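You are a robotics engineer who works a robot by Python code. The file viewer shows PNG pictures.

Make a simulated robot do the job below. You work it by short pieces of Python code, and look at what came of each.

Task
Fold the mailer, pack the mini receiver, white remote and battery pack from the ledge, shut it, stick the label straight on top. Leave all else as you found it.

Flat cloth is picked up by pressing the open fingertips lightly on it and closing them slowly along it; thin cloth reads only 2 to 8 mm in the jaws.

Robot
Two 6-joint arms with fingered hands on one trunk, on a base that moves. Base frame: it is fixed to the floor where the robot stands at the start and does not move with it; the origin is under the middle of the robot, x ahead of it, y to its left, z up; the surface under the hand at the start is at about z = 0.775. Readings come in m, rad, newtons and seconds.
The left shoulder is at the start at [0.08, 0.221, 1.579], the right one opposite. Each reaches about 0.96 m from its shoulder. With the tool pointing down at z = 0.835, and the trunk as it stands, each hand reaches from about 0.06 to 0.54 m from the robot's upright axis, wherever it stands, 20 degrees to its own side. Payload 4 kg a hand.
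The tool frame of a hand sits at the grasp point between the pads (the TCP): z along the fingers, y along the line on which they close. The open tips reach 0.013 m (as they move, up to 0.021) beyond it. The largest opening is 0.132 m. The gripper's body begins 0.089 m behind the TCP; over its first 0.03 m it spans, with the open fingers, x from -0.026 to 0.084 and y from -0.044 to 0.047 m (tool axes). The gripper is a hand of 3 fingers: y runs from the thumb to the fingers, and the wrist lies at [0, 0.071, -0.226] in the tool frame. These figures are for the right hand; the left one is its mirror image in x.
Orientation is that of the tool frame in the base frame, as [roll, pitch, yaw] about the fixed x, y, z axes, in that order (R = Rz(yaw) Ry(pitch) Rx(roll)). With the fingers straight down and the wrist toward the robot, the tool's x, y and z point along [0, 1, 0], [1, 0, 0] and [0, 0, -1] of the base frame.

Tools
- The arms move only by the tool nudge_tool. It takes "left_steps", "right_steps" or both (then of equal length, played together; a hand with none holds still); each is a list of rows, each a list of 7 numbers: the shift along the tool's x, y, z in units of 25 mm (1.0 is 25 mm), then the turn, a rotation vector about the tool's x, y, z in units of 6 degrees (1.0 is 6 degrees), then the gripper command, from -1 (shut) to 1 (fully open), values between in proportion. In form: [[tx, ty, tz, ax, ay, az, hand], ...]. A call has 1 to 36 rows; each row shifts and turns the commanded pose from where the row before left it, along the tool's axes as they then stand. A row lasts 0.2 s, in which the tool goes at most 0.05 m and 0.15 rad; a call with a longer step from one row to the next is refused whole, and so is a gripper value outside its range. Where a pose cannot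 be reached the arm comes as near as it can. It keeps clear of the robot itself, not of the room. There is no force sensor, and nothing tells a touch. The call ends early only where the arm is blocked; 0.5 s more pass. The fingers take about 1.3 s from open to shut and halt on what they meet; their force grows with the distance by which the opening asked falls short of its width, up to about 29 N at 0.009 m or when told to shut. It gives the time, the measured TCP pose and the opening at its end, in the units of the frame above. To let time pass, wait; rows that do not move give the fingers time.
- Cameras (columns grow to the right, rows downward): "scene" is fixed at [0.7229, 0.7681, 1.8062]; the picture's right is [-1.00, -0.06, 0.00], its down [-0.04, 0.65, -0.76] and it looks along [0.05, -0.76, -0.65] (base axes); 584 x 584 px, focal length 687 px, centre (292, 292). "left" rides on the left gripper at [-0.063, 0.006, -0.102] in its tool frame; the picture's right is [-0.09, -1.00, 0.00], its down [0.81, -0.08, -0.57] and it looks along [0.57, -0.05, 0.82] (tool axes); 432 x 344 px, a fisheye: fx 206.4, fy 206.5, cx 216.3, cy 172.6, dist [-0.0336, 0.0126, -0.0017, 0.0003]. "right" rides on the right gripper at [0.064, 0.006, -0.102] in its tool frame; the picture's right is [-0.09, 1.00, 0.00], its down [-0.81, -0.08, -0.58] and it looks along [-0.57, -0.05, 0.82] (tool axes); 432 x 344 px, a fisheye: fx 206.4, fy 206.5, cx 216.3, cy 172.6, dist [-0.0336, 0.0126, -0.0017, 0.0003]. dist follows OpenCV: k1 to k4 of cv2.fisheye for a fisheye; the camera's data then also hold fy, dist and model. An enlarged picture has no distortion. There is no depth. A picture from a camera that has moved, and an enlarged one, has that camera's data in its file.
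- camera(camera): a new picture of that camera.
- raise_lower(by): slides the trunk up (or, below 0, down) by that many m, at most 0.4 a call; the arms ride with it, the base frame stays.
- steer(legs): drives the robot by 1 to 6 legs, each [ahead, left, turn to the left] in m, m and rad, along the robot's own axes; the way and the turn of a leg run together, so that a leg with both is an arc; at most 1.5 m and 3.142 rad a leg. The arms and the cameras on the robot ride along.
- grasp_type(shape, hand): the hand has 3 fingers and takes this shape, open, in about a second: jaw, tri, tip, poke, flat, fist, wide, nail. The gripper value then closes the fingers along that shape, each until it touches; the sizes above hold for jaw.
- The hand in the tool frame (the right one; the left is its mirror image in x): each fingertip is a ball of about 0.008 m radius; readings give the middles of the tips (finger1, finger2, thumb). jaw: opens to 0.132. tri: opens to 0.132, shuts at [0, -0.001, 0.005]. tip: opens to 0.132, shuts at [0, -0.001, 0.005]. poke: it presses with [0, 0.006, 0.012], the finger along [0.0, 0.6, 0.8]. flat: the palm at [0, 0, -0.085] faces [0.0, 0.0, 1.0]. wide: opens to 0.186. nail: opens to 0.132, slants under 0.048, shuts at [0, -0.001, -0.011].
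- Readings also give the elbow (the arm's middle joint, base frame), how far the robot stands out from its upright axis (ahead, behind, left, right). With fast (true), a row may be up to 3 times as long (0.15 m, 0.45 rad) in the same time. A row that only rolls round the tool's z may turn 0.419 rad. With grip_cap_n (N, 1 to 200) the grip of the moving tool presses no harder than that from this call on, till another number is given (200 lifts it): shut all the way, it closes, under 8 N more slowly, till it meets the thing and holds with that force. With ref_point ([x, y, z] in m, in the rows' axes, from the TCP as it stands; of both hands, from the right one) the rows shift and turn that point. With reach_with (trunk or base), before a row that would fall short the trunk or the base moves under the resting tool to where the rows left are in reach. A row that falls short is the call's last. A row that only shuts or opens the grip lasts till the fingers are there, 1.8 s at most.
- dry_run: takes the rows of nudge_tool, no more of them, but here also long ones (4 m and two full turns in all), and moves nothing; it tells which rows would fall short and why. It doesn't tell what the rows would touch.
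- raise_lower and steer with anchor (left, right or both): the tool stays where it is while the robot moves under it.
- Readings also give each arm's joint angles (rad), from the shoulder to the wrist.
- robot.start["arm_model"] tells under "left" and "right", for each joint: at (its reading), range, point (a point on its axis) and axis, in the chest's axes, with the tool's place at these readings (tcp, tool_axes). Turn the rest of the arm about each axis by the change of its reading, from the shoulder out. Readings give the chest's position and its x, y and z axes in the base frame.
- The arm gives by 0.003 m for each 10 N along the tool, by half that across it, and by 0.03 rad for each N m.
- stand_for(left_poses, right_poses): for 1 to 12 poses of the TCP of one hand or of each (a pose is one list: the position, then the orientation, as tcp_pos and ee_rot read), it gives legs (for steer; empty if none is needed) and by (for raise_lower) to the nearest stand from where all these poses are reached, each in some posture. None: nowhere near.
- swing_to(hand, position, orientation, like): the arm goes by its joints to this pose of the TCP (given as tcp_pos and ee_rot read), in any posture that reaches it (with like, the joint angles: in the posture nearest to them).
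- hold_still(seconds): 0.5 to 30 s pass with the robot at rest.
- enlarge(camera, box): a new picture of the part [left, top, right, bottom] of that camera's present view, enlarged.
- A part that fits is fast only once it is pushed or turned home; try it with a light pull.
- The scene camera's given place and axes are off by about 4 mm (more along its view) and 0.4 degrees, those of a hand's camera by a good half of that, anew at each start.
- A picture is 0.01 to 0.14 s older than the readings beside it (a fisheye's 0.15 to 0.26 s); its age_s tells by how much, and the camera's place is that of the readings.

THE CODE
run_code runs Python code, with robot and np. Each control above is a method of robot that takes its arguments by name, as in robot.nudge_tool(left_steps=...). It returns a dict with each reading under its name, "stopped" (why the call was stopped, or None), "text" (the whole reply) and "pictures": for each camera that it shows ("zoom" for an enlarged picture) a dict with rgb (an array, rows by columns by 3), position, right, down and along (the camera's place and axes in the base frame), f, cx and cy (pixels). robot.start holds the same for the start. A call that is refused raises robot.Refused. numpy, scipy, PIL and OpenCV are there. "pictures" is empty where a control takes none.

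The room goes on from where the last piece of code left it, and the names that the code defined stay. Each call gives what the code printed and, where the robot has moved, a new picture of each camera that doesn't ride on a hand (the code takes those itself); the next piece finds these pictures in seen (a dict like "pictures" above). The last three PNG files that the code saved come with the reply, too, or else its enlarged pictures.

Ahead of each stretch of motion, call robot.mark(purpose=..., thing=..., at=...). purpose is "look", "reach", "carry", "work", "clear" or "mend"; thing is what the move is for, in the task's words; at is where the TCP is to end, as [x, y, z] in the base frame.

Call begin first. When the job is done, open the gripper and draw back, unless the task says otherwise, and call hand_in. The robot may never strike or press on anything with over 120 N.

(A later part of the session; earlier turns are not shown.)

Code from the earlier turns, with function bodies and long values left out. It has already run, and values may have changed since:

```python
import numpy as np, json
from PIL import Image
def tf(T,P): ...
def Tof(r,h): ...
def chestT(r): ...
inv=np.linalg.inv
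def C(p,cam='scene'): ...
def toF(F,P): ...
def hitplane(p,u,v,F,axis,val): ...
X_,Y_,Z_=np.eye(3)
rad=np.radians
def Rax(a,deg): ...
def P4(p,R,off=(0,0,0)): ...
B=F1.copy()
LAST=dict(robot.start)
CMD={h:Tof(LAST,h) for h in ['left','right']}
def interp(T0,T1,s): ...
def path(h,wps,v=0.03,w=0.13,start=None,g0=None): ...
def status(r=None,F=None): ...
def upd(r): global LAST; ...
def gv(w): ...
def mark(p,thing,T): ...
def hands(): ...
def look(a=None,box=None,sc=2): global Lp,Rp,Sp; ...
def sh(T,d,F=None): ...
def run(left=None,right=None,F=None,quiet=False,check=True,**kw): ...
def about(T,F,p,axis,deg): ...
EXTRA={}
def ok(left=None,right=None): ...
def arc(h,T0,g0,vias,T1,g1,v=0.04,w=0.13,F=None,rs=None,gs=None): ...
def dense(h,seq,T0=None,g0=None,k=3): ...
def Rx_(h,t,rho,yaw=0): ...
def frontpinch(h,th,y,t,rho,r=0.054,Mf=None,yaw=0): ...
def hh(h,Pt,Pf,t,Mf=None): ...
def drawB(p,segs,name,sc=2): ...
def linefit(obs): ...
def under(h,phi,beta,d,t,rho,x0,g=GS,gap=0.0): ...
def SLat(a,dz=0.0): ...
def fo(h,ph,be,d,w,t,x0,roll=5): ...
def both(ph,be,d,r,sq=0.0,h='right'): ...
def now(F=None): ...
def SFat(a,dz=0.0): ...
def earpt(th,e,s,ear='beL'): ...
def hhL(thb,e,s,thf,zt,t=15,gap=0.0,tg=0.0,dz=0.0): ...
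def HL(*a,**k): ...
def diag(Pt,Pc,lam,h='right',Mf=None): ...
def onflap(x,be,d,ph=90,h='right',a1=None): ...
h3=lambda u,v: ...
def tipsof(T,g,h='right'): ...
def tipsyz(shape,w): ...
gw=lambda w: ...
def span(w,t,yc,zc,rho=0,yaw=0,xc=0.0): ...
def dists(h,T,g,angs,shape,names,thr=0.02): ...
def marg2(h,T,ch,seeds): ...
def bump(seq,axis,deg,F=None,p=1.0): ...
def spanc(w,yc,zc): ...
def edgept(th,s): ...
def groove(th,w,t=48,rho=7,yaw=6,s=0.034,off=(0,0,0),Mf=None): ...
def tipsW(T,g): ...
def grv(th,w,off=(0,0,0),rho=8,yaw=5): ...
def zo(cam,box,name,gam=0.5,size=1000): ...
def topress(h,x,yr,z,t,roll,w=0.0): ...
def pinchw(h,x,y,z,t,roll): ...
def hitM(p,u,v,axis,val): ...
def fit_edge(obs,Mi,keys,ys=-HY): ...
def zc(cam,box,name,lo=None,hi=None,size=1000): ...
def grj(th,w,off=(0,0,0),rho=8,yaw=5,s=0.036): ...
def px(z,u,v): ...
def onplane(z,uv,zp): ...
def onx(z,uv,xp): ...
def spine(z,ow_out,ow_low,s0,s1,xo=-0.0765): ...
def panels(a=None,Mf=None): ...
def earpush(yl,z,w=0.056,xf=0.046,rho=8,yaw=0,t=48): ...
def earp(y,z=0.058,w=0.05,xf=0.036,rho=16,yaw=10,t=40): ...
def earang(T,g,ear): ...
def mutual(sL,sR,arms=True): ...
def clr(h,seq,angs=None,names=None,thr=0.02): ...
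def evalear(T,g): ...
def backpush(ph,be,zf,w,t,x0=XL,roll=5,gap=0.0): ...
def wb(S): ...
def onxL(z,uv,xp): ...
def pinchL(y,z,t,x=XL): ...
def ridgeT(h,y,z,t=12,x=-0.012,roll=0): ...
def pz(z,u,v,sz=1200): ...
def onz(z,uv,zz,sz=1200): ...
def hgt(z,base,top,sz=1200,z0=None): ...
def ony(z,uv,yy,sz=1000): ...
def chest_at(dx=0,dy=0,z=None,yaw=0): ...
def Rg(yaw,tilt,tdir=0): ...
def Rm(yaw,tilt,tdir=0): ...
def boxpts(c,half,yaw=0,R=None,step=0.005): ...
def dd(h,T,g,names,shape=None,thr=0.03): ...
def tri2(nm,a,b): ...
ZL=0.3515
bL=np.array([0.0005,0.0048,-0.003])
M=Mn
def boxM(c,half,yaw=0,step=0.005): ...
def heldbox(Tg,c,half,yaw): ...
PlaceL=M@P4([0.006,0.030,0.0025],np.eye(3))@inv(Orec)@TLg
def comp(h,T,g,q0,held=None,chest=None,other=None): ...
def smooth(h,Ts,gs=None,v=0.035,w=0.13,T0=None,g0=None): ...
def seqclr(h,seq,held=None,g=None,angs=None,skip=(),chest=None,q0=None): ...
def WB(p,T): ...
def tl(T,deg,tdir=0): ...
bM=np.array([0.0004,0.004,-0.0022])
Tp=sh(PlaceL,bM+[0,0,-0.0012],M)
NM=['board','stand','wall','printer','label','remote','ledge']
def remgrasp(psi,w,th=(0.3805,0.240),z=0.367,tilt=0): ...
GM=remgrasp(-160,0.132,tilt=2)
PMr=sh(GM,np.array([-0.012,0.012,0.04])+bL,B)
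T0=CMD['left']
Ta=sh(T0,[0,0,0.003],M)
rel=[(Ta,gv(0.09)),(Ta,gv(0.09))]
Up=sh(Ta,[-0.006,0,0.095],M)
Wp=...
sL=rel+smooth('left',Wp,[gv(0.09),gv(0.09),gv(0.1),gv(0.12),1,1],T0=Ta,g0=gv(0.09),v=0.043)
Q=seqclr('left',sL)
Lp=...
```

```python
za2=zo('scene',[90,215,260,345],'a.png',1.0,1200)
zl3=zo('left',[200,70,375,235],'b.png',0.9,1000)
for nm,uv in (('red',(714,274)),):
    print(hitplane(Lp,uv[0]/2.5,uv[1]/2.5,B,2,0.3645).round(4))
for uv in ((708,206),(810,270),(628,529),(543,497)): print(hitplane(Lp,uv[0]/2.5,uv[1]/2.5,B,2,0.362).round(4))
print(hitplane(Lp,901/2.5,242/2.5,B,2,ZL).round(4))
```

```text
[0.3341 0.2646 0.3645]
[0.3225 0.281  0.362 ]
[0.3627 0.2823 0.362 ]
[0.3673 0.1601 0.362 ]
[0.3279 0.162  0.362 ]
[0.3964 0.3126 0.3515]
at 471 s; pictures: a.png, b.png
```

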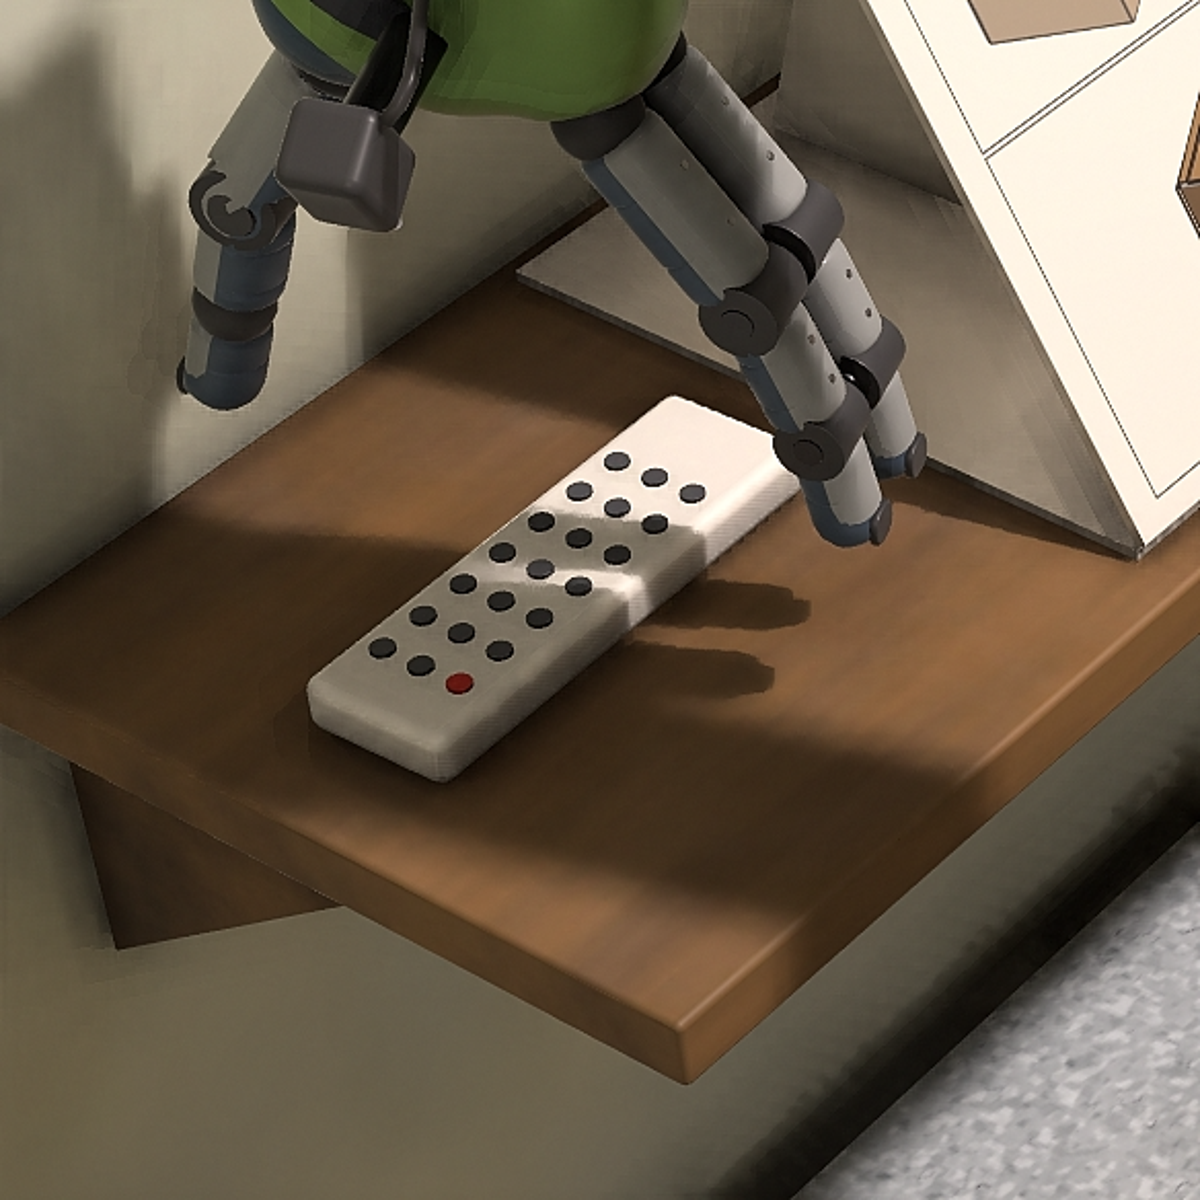

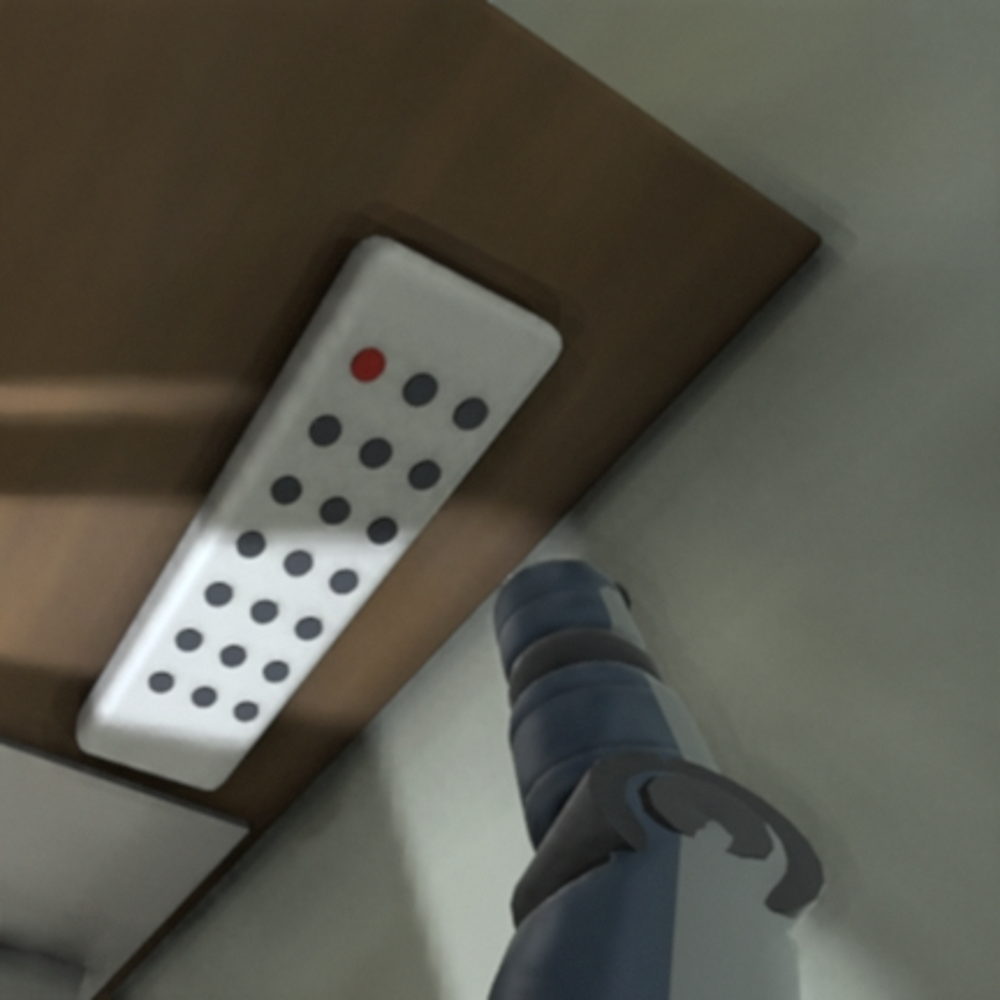

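```python
r=upd(robot.hold_still(seconds=0.6));status()
za2=zo('scene',[90,215,260,345],'a.png',1.0,1200)
zl3=zo('left',[150,50,350,235],'b.png',0.9,1000)
```

```text
left tcp [0.2986 0.2253 0.4036] meas-cmd(mm) [ 0.6 -5.8 -0.4] ang 0.45 w 0.1318 tips [[0.2253, 0.2107, 0.3977], [0.2328, 0.1885, 0.3981], [0.3692, 0.2506, 0.4007]]
right tcp [ 0.2481 -0.3663  0.3647] meas-cmd(mm) [ 0.  -0.7  0.8] ang 0.24 w 0.0745 tips [[0.2007, -0.3696, 0.3607], [0.2033, -0.3459, 0.3605], [0.2924, -0.3745, 0.3597]]
stopped None clock 471.1
at 471 s; pictures: scene, a.png, b.png
```

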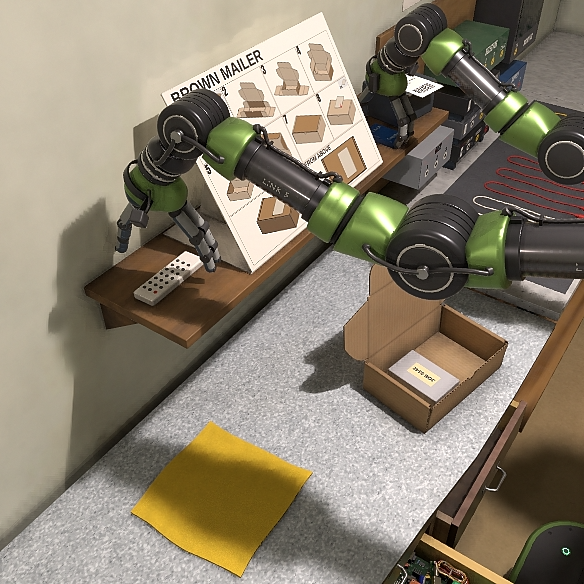

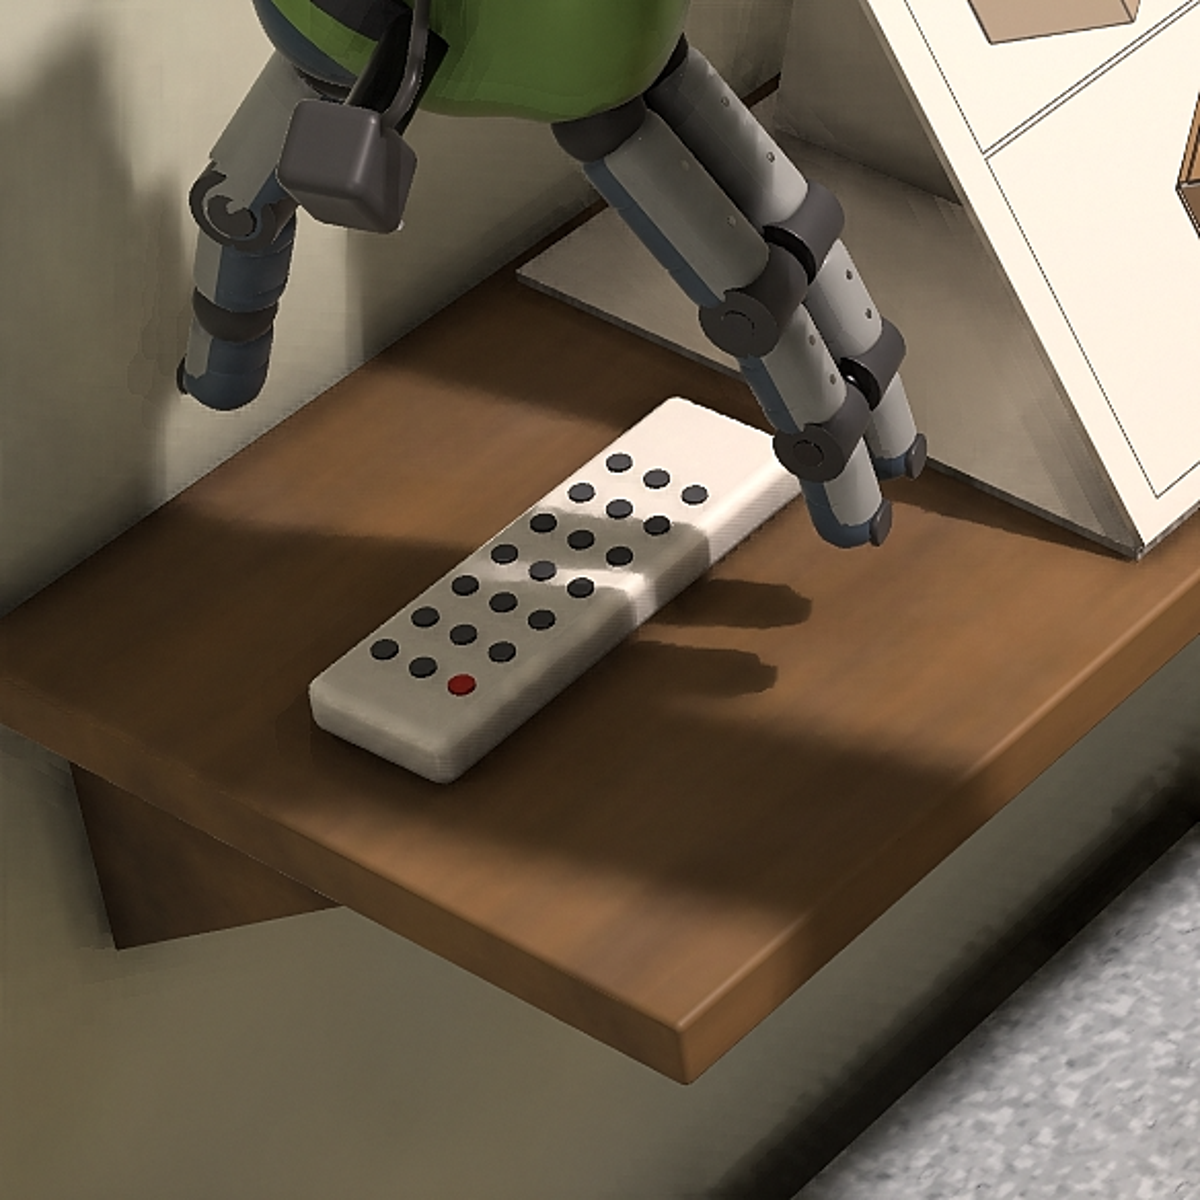

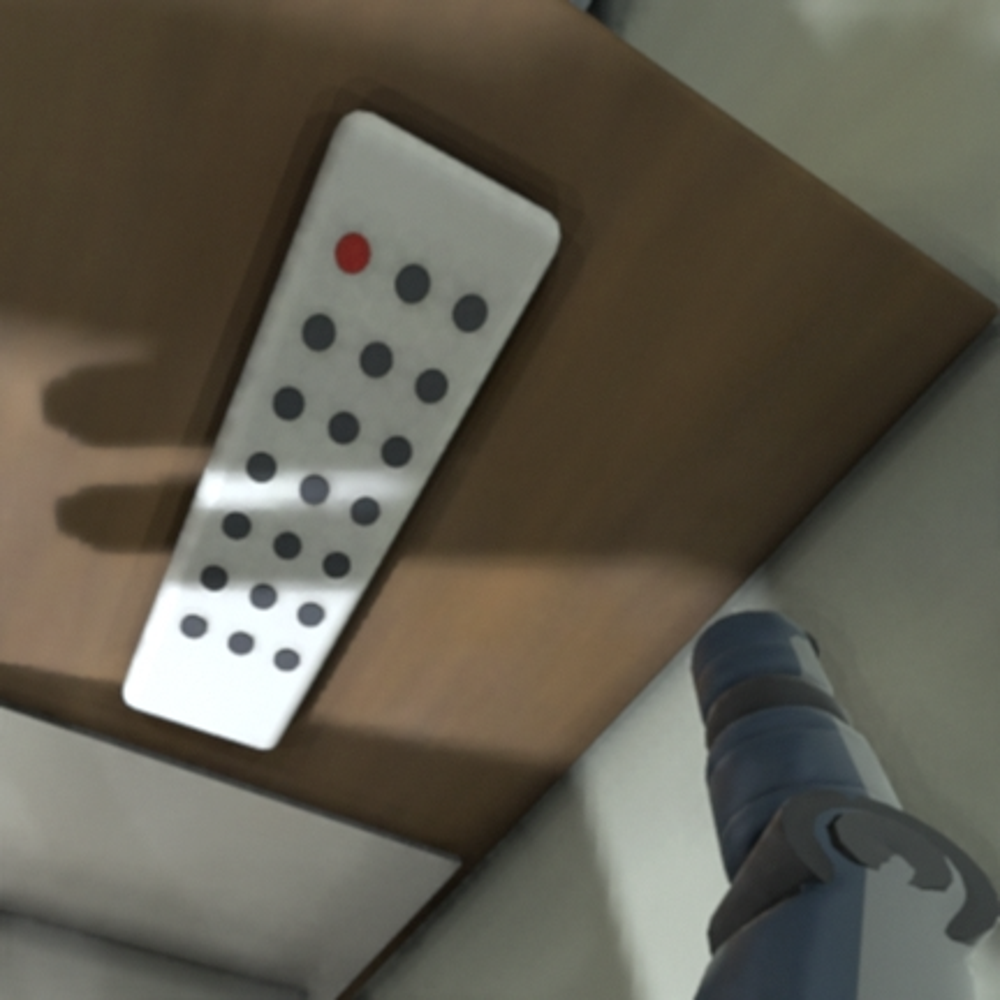

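```python
P=[tri2(nm,(za2,ua,1200),(zl3,ul,1000)) for nm,ua,ul in (('red',(461,685),(353,253)),('bl',(384,649),(469,313)),('br',(619,462),(287,659)),('fr',(694,494),(194,626)))]
Cn=np.array([onz(zl3,uv,0.361,1000) for uv in ((347,104),(566,222),(272,753),(118,702))]);print(Cn,Cn.mean(0))
ax=(P[0]+P[1]-P[2]-P[3]);yawR=np.degrees(np.arctan2(ax[1],ax[0]))-90;print(yawR)
cR=Cn.mean(0)[:2]
EXTRA['remote']=boxpts([cR[0],cR[1],0.358],[0.0188,0.0617,0.0063],yaw=yawR)
for psi in (-160,-162,-164):
    T=B@P4([cR[0],cR[1]+0.002,0.366],Rg(psi,0));b=marg2('left',T,chestT(LAST),[np.array([0.2,1,0,0.7,0,-1,-2.8])])
    print(psi,b[0].round(3),b[2].round(2),{k:(v[0],float(v[1])) for k,v in dd('left',T,gv(0.066),NM,thr=0.03).items()})
```

```text
red [0.2856 0.2716 0.3618] [0.2 0.2]
bl [0.3076 0.2721 0.3619] [0.2 0.2]
br [0.3097 0.1942 0.3625] [0.1 0.1]
fr [0.2877 0.1936 0.3626] [0.2 0.2]
[[0.2756 0.2882 0.361 ]
 [0.3143 0.2899 0.361 ]
 [0.3188 0.1655 0.361 ]
 [0.2792 0.1646 0.361 ]] [0.297  0.2271 0.361 ]
1.5523960744967127
-160 0.041 [ 0.18  1.16  0.    0.71 -0.12 -1.18 -2.96] {'remote': ('ftip', 8.6), 'ledge': ('nail', -0.5)}
-162 0.001 [ 0.18  1.15  0.    0.72 -0.09 -1.18 -3.  ] {'wall': ('t1', 29.7), 'remote': ('ftip', 9.3), 'ledge': ('nail', -0.0)}
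-164 -0.008 [ 0.19  1.15  0.    0.72 -0.07 -1.18 -3.  ] {'wall': ('t1', 29.1), 'remote': ('ftip', 10.1), 'ledge': ('nail', 0.7)}
at 471 s; pictures: none, as the robot has not moved
```

```python
GM=B@P4([0.297,0.2285,0.3645],Rg(-160,0.5,0));b2=np.array([-0.0005,0.0052,-0.0008])
sL=path('left',[(sh(GM,b2+[0,0,0.02],B),gv(0.085),0.012),(sh(GM,b2,B),gv(0.062),0.007)])
print(len(sL));ok(left=sL)
mark('reach','white remote',GM)
r=run(left=sL,grip_cap_n=12)
za3=zo('scene',[120,235,220,335],'a.png',0.9,1000)
Lp,Rp=hands();Lp=C(Lp,'left');Image.fromarray(Lp['rgb']).resize((864,688),Image.BICUBIC).save('l.png')
```

```text
5
['every row is in reach']
left tcp [0.2959 0.2293 0.366 ] meas-cmd(mm) [-0.6 -4.4  2.3] ang 0.43 w 0.0644 tips [[0.253, 0.2264, 0.361], [0.2619, 0.2041, 0.3601], [0.3347, 0.2434, 0.3626]]
right tcp [ 0.2482 -0.3663  0.3644] meas-cmd(mm) [ 0.2 -0.7  0.5] ang 0.24 w 0.0745 tips [[0.2009, -0.3697, 0.3604], [0.2034, -0.3459, 0.3602], [0.2926, -0.3745, 0.3594]]
stopped None clock 472.7
chest tilt [-0.0044 -0.0004]
at 473 s; pictures: scene, a.png, l.png
```

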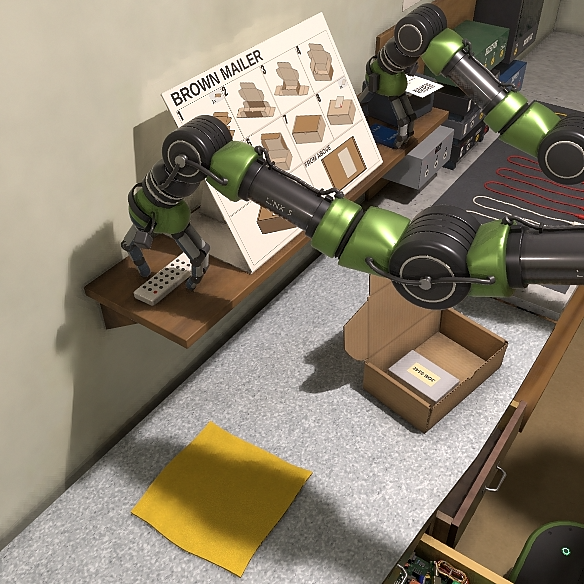

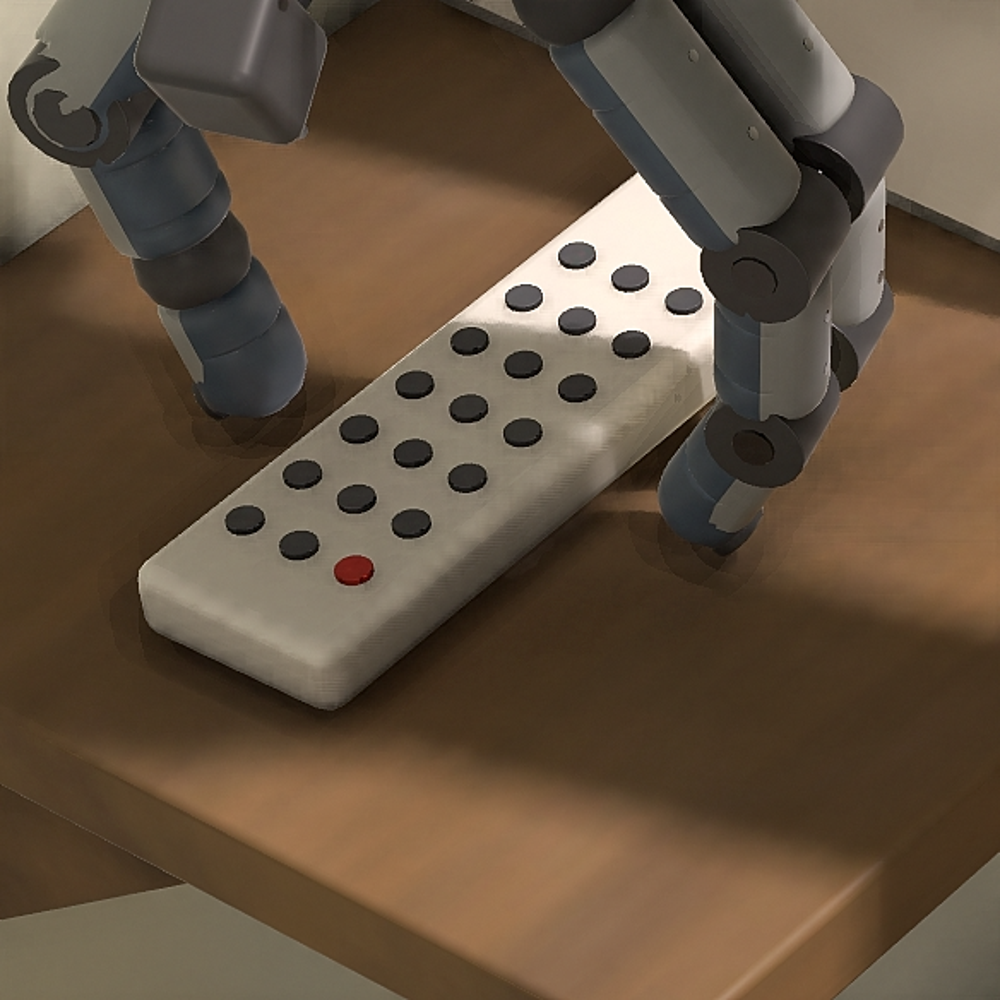

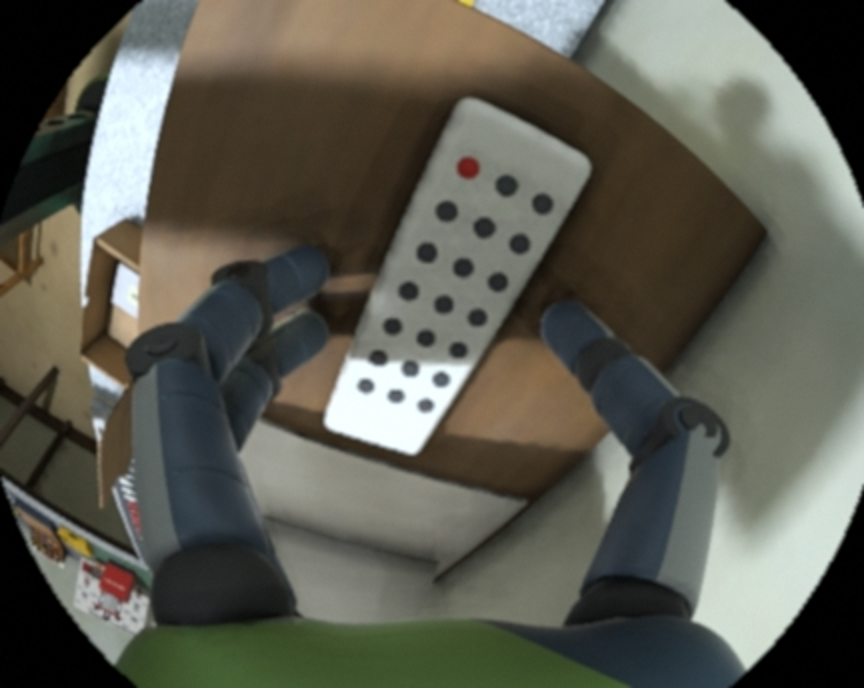

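```python
ax_=np.array([np.cos(rad(110)),np.sin(rad(110)),0])
T1=sh(about(CMD['left'],B,[0.257,0.215,0.361],ax_,1.4),[0.001,0,0.0015],B)
print(toF(B,tf(T1,[0,-0.04,0.004]))-toF(B,tf(CMD['left'],[0,-0.04,0.004])))
sL=[(T1,gv(w)) for w in (0.054,0.046,0.038,0.03)]+[(T1,-1)]*3
r=run(left=sL,grip_cap_n=10)
za3=zo('scene',[120,235,220,335],'a.png',0.9,1000)
Lp,Rp=hands();Lp=C(Lp,'left');Image.fromarray(Lp['rgb']).resize((864,688),Image.BICUBIC).save('l.png')
```

```text
[ 0.001  -0.     -0.0005]
left tcp [0.2965 0.2301 0.3678] meas-cmd(mm) [-1.  -3.7  3.7] ang 0.07 w 0.0399 tips [[0.2703, 0.2334, 0.3627], [0.2722, 0.2083, 0.3636], [0.3229, 0.2391, 0.3646]]
right tcp [ 0.2482 -0.3662  0.3645] meas-cmd(mm) [ 0.1 -0.6  0.6] ang 0.24 w 0.0745 tips [[0.2008, -0.3696, 0.3605], [0.2034, -0.3458, 0.3603], [0.2925, -0.3745, 0.3595]]
stopped None clock 475.1
chest tilt [-0.0045 -0.0004]
at 475 s; pictures: scene, a.png, l.png
```

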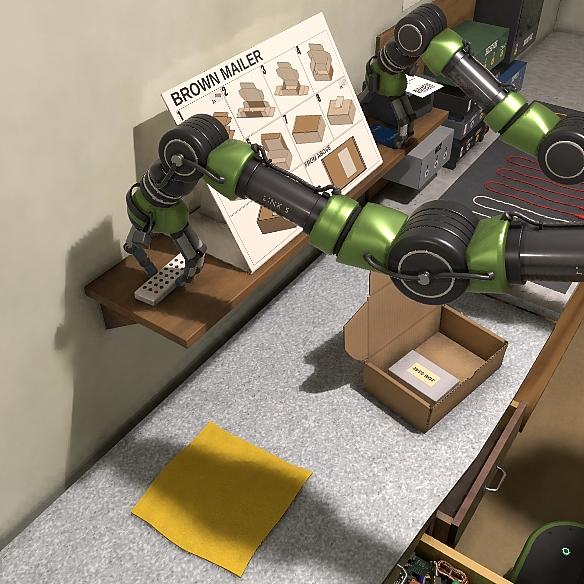

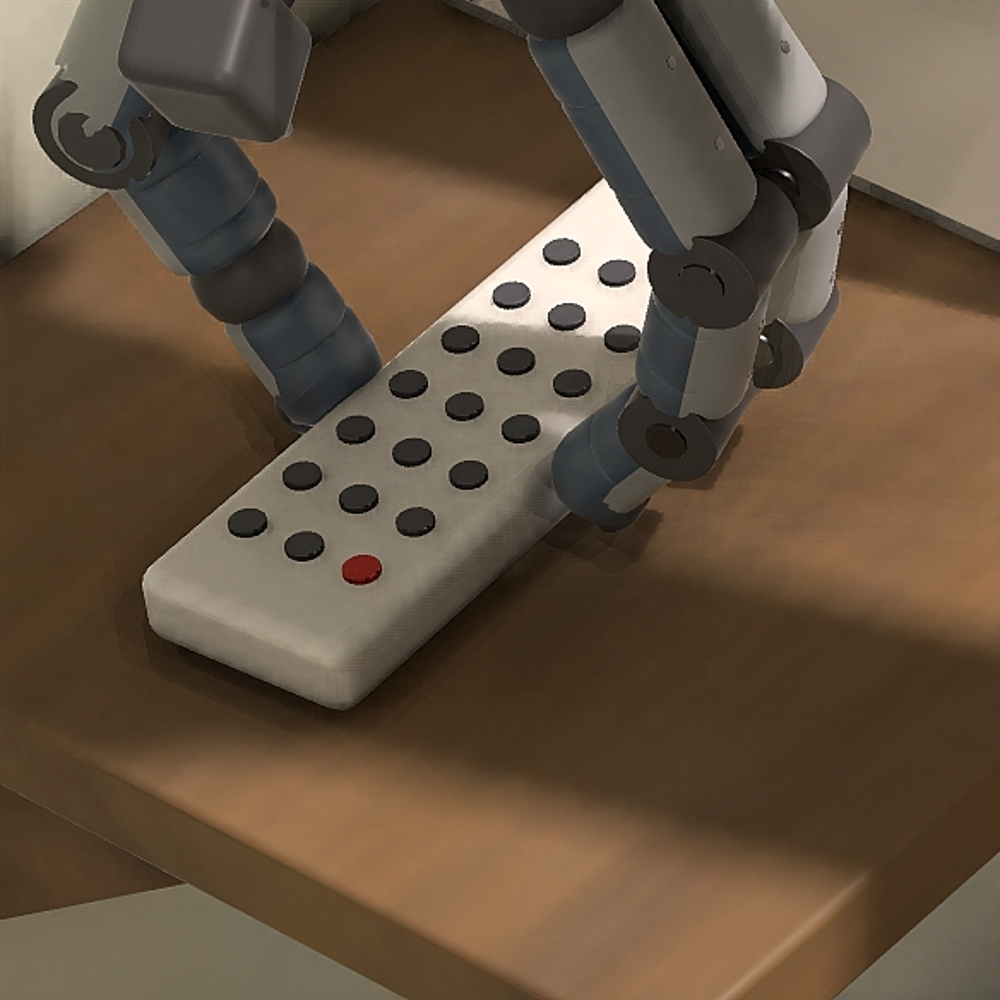

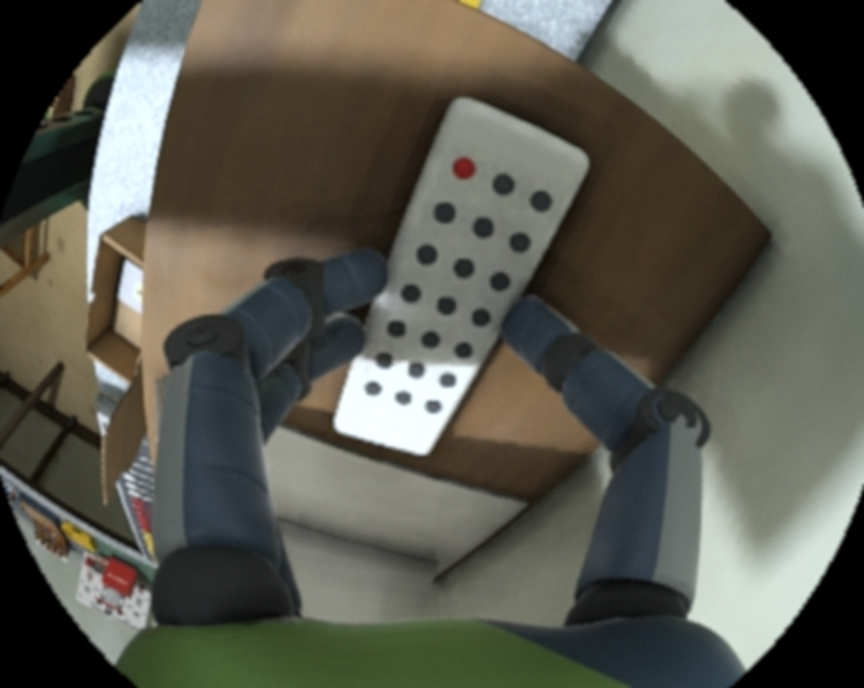

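```python
TMg=Tof(LAST,'left');Lp0=Lp
T0=CMD['left']
mark('carry','white remote',M@P4([0.004,0.03,0.045],np.eye(3)))
sL=[(sh(T0,[-0.0005*i,0,z],B),-1) for i,z in enumerate((0.004,0.009,0.016,0.024))]
r=run(left=sL)
za3=zo('scene',[120,225,220,325],'a.png',0.9,1000)
Lp,Rp=hands();Lp=C(Lp,'left');Image.fromarray(Lp['rgb']).resize((864,688),Image.BICUBIC).save('l.png')
```

```text
left tcp [0.2956 0.2302 0.3913] meas-cmd(mm) [-0.4 -3.5  3.2] ang 0.10 w 0.0386 tips [[0.2694, 0.2335, 0.3863], [0.2713, 0.2084, 0.3872], [0.322, 0.2391, 0.3868]]
right tcp [ 0.2481 -0.3663  0.3645] meas-cmd(mm) [ 0.  -0.7  0.6] ang 0.24 w 0.0745 tips [[0.2007, -0.3696, 0.3605], [0.2033, -0.3459, 0.3603], [0.2924, -0.3745, 0.3595]]
stopped None clock 476.4
chest tilt [-0.0044 -0.0004]
at 476 s; pictures: scene, a.png, l.png
```

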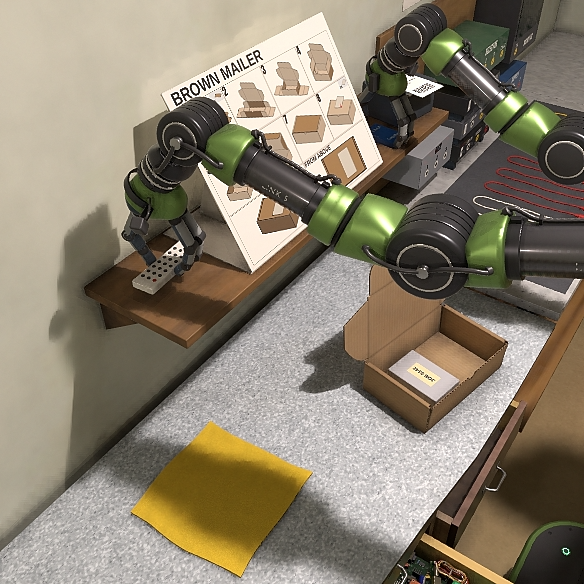

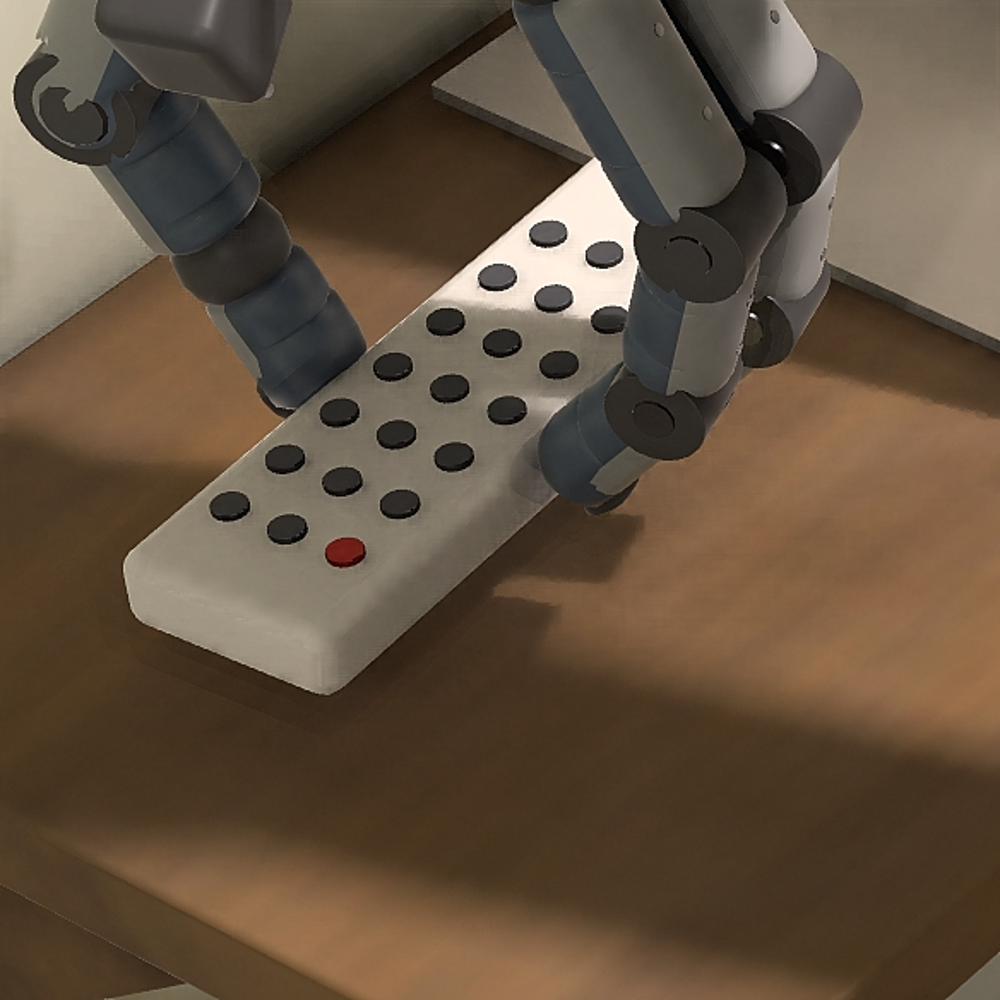

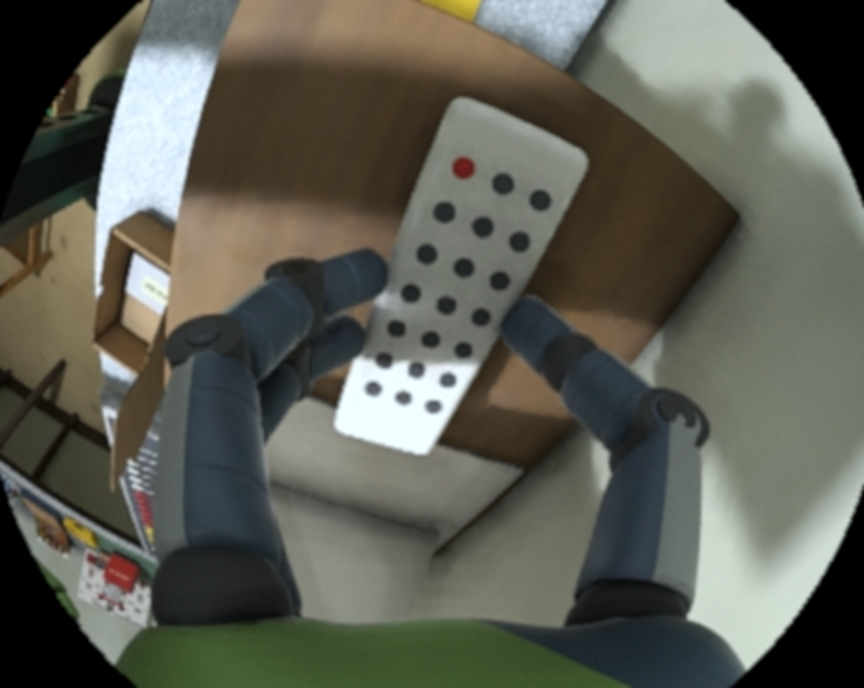

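```python
Cn=np.array([hitplane(Lp0,u/2,v/2,B,2,0.361) for u,v in ((453,92),(593,155),(428,457),(332,430))]);cR=Cn.mean(0)
bt=np.array([hitplane(Lp0,u/2,v/2,B,2,0.3625) for u,v in ((503,184),(403,397))]);ax=bt[0]-bt[1];yawR=np.degrees(np.arctan2(ax[1],ax[0]))
print(Cn.round(4),cR,yawR)
Orem=B@P4([cR[0],cR[1],0.351],Rax(Z_,yawR))     # x along the remote toward its red button
PlaceM=M@P4([0.005,0.030,0.0262],Rax(Z_,180))@inv(Orem)@TMg
print(toF(M,PlaceM[:3,3]),(inv(M)@PlaceM)[:3,:3].round(2))
HREM=heldbox(TMg,[cR[0],cR[1],0.3575],[0.0617,0.0188,0.0065],yawR)
EXTRA.pop('remote',None)
U1=CMD['left'];Ab=tl(sh(PlaceM,bM+[-0.005,0,0.07],M),5)
Wp=[tl(WB([0.21,0.24,0.412],interp(U1,Ab,0.1)),4),tl(WB([0.075,0.175,0.385],interp(U1,Ab,0.35)),15),tl(WB([-0.03,0.03,0.26],interp(U1,Ab,0.75)),16),tl(sh(Ab,[-0.004,0.02,0.04],M),4),Ab]
sL=smooth('left',Wp,g0=-1,v=0.034)
Q=seqclr('left',sL,HREM,gv(0.038));print(Q[:,5].round(2));print(mutual(sL,[(CMD['right'],gv(0.076))]))
print(marg2('left',PlaceM,chestT(LAST),[Q[-1]]),dists('left',PlaceM,gv(0.05),None,None,['inL','spL','front','lid','back'],0.03))
ok(left=sL)
```

```text
[[0.2724 0.2889 0.361 ]
 [0.3124 0.2924 0.361 ]
 [0.3227 0.1667 0.361 ]
 [0.2826 0.1639 0.361 ]] [0.2975 0.228  0.361 ] 94.13586765490933
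[0.0028 0.0291 0.043 ] [[ 0.96  0.27  0.01]
 [ 0.27 -0.96 -0.01]
 [ 0.    0.02 -1.  ]]
left 20 rows; max err 0.0239 margins [1.32 1.1  0.3  2.01 0.   0.04] maxstep 0.23 q_end [-0.54  0.29  0.    1.5  -0.68 -2.01 -1.17]
['ledge 29', 'board 31', 'board 27', 'board 24', 'board 34', 'ledge 48', 'ledge 63', 'ledge 80', 'ledge 95', 'ledge 110', 'tuck 118', 'tuck 99', 'tuck 85', 'tuck 75', 'tuck 65', 'dustL 50', 'lid 40', 'lid 30', 'lid 24', 'lid 19']
[-1.37 -1.48 -1.56 -1.61 -1.66 -1.69 -1.7  -1.73 -1.76 -1.78 -1.8  -1.82 -1.84 -1.87 -1.94 -2.   -2.01 -2.01 -2.01 -2.01]
[377, 377, 372, 368, 364, 357, 348, 339, 324, 302, 274, 247, 219, 193, 165, 140, 118, 102, 95, 99]
(np.float64(0.07797337384439285), np.int64(6), array([-0.5274,  0.3604,  0.    ,  1.2106, -0.5938, -1.9292, -1.0837])) {'t1-inL': 24, 't1-spL': 24, 't2-inL': 25, 't2-spL': 25, 'wrist-lid': 26}
['left hand would fall short: row 17, 18, 19 (row 17: joint 5 at its end (1 is at the shoulder); short by 0.033 m and 0.087 rad; the last pose is in reach with the trunk moved by 0.05 m; with reach_with the robot looks for a place from which the rows are in reach)']
at 476 s; pictures: scene
```

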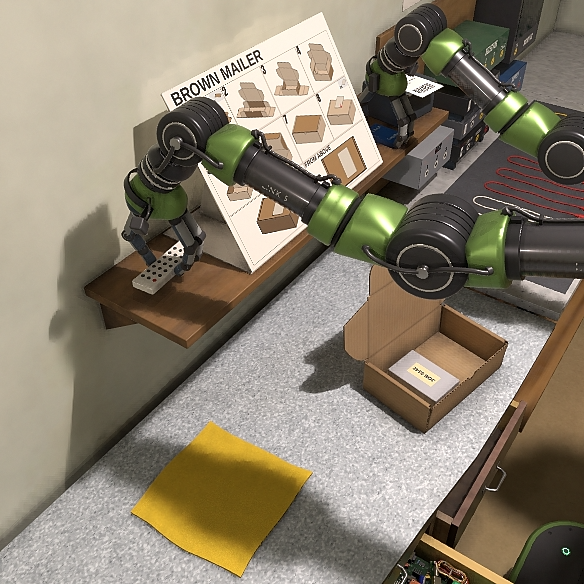

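```python
Ab=tl(sh(PlaceM,bM+[-0.005,0,0.068],M),12,-20)
Wp=[tl(WB([0.21,0.245,0.412],interp(U1,Ab,0.1)),4),tl(WB([0.075,0.18,0.385],interp(U1,Ab,0.35)),13),tl(WB([-0.03,0.03,0.26],interp(U1,Ab,0.75)),13),tl(sh(Ab,[-0.004,0.02,0.04],M),5),Ab]
sL=smooth('left',Wp,g0=-1,v=0.034)
Q=seqclr('left',sL,HREM,gv(0.038));print(Q[:,5].round(2))
Tp=sh(PlaceM,bM+[0,0,-0.0005],M)
sD=path('left',[(tl(sh(Tp,[-0.001,0,0.018],M),2,-20),-1,0.02),(sh(Tp,[0,0,0.004],M),-1,0.014),(Tp,-1,0.005)],start=Ab)
Q2=seqclr('left',sD,HREM,gv(0.038),q0=Q[-1]);print(Q2[:,5].round(2))
if ok(left=sL+sD):
    r=run(left=sL,F=M)
    look(None,[305,290,525,510])
```

```text
left 20 rows; max err 0.0000 margins [1.33 1.09 0.28 2.08 0.02 0.04] maxstep 0.23 q_end [-0.54  0.21  0.    1.61 -0.64 -1.97 -1.11]
['ledge 28', 'board 35', 'board 31', 'board 28', 'board 37', 'ledge 49', 'ledge 65', 'ledge 82', 'ledge 97', 'ledge 111', 'tuck 121', 'tuck 102', 'tuck 86', 'tuck 76', 'tuck 65', 'lid 51', 'lid 41', 'lid 31', 'lid 24', 'lid 19']
[-1.36 -1.47 -1.56 -1.62 -1.66 -1.7  -1.72 -1.75 -1.78 -1.79 -1.8  -1.81 -1.82 -1.84 -1.89 -1.93 -1.96 -1.98 -1.99 -1.97]
left 6 rows; max err 0.0000 margins [1.33 1.4  0.98 2.23 0.04 1.89] maxstep 0.11 q_end [-0.52  0.36  0.    1.21 -0.59 -1.92 -1.09]
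['lid 16', 'back 13', 'back 11', 'recM 6', 'recM 0', 'recM -3']
[-1.97 -1.96 -1.95 -1.94 -1.93 -1.92]
['every row is in reach']
left tcp [-0.0005  0.0309  0.1102] meas-cmd(mm) [ 1.3 -2.2  1.4] ang 0.40 w 0.0387 tips [[-0.0046, 0.0049, 0.1048], [0.0199, 0.0051, 0.1107], [-0.0066, 0.0564, 0.1047]]
right tcp [ 0.3187 -0.1669  0.3671] meas-cmd(mm) [-0.8 -0.9  2.2] ang 0.24 w 0.0745 tips [[0.2731, -0.1802, 0.3631], [0.2706, -0.1564, 0.3629], [0.3638, -0.1655, 0.3621]]
stopped None clock 481.8
chest tilt [-0.0033  0.0005]
at 482 s; pictures: scene, s.png, l.png, r.png
```

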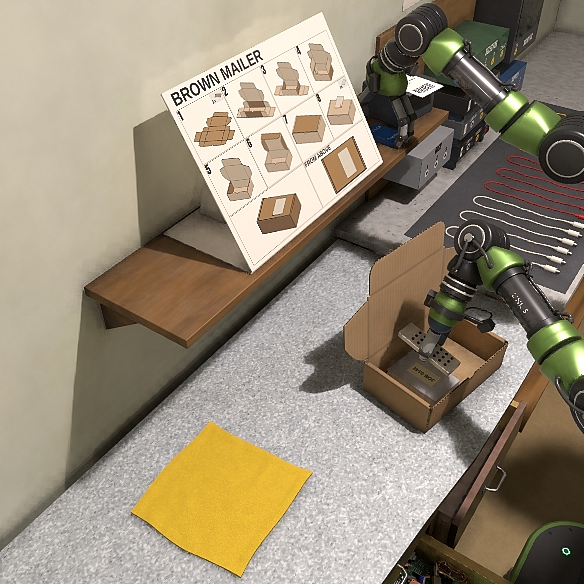

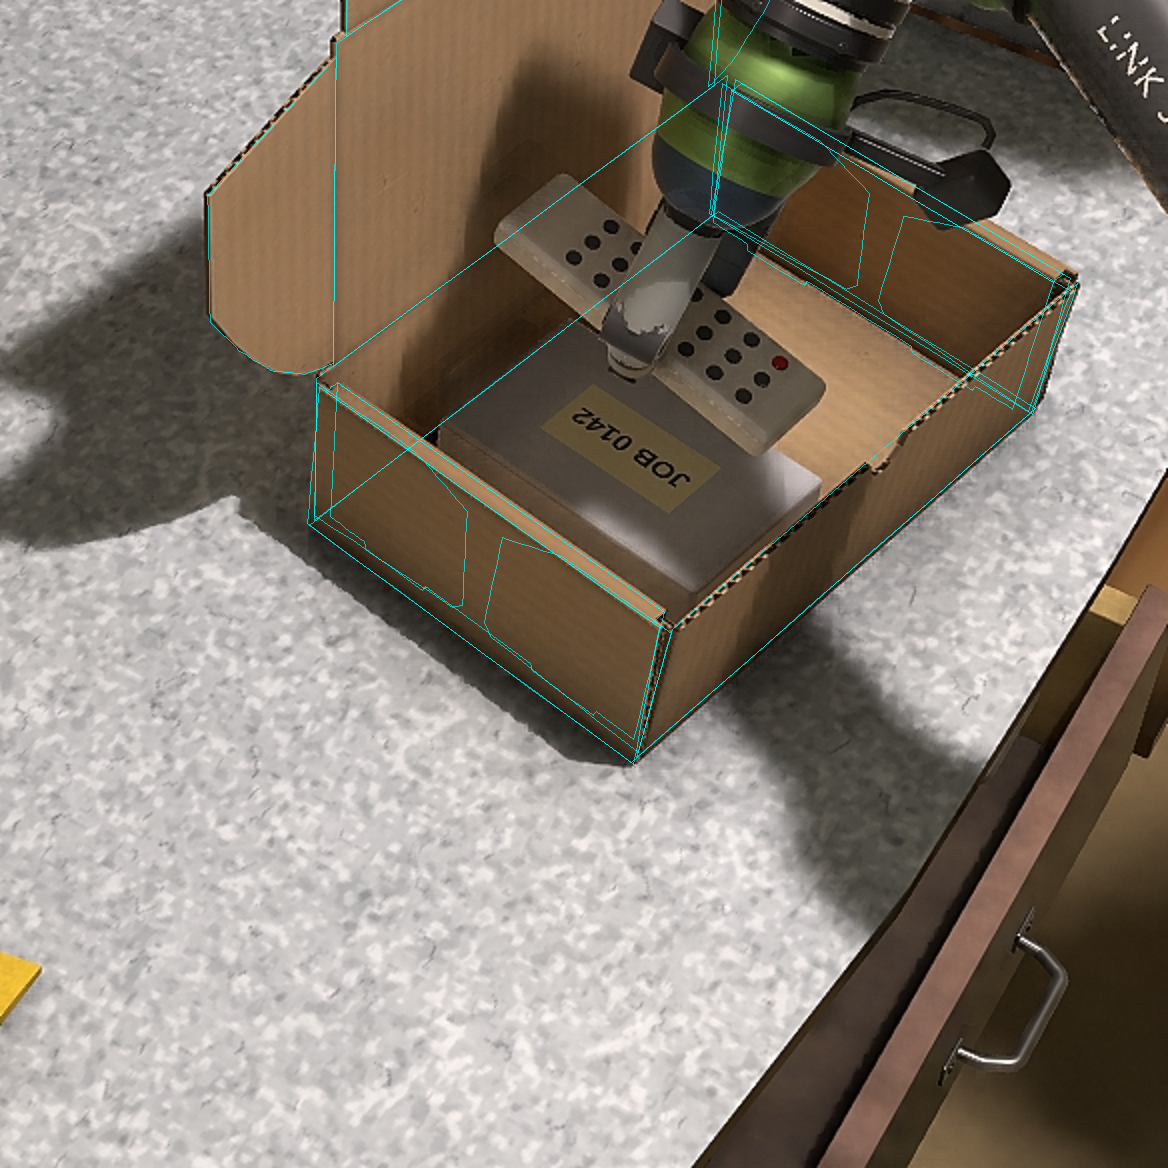

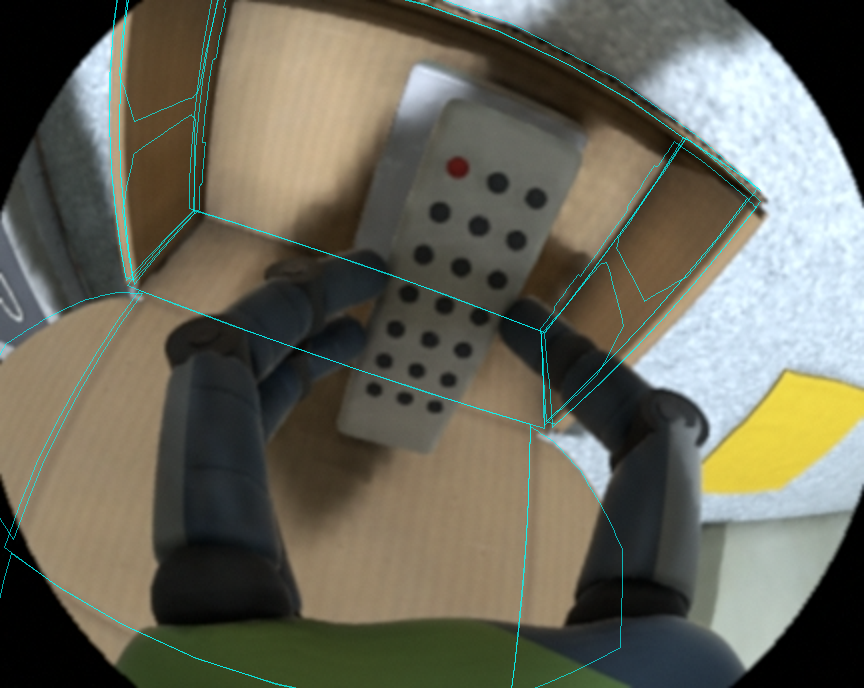

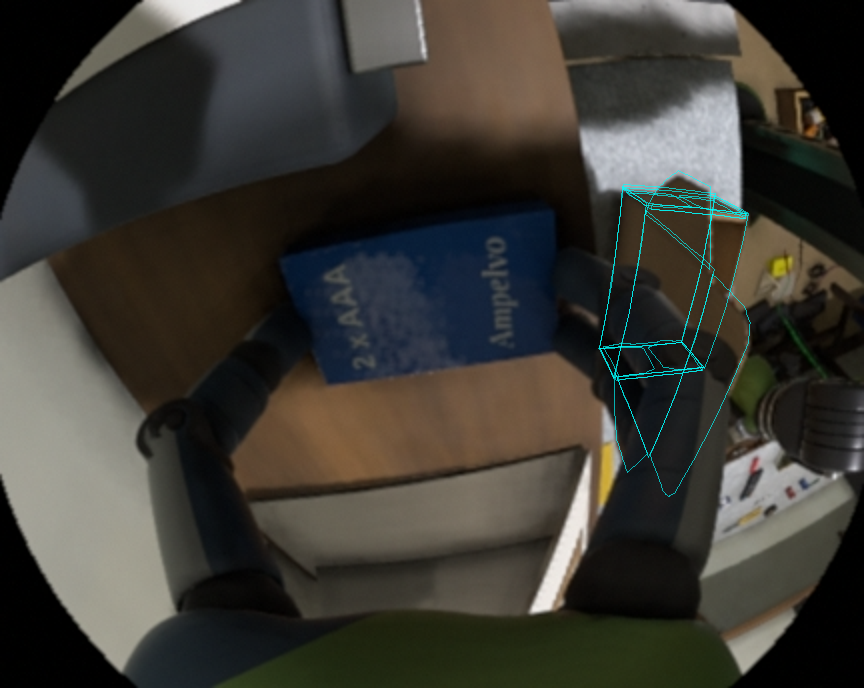

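```python
sD=[(sh(T,[-0.001,-0.001,0.0005],M),g) for T,g in sD]
r=run(left=sD,F=M)
look(None,[305,290,525,510])
```

```text
left tcp [0.0033 0.0296 0.046 ] meas-cmd(mm) [ 1.1 -2.6  5.2] ang 0.42 w 0.0387 tips [[-0.0019, 0.0037, 0.0408], [0.0226, 0.0045, 0.0418], [-0.0037, 0.0552, 0.0426]]
right tcp [ 0.3187 -0.167   0.367 ] meas-cmd(mm) [-0.8 -1.1  2.1] ang 0.24 w 0.0745 tips [[0.2731, -0.1803, 0.363], [0.2706, -0.1566, 0.3628], [0.3638, -0.1656, 0.362]]
stopped None clock 483.4
chest tilt [-0.0034  0.0006]
at 483 s; pictures: scene, s.png, l.png, r.png
```

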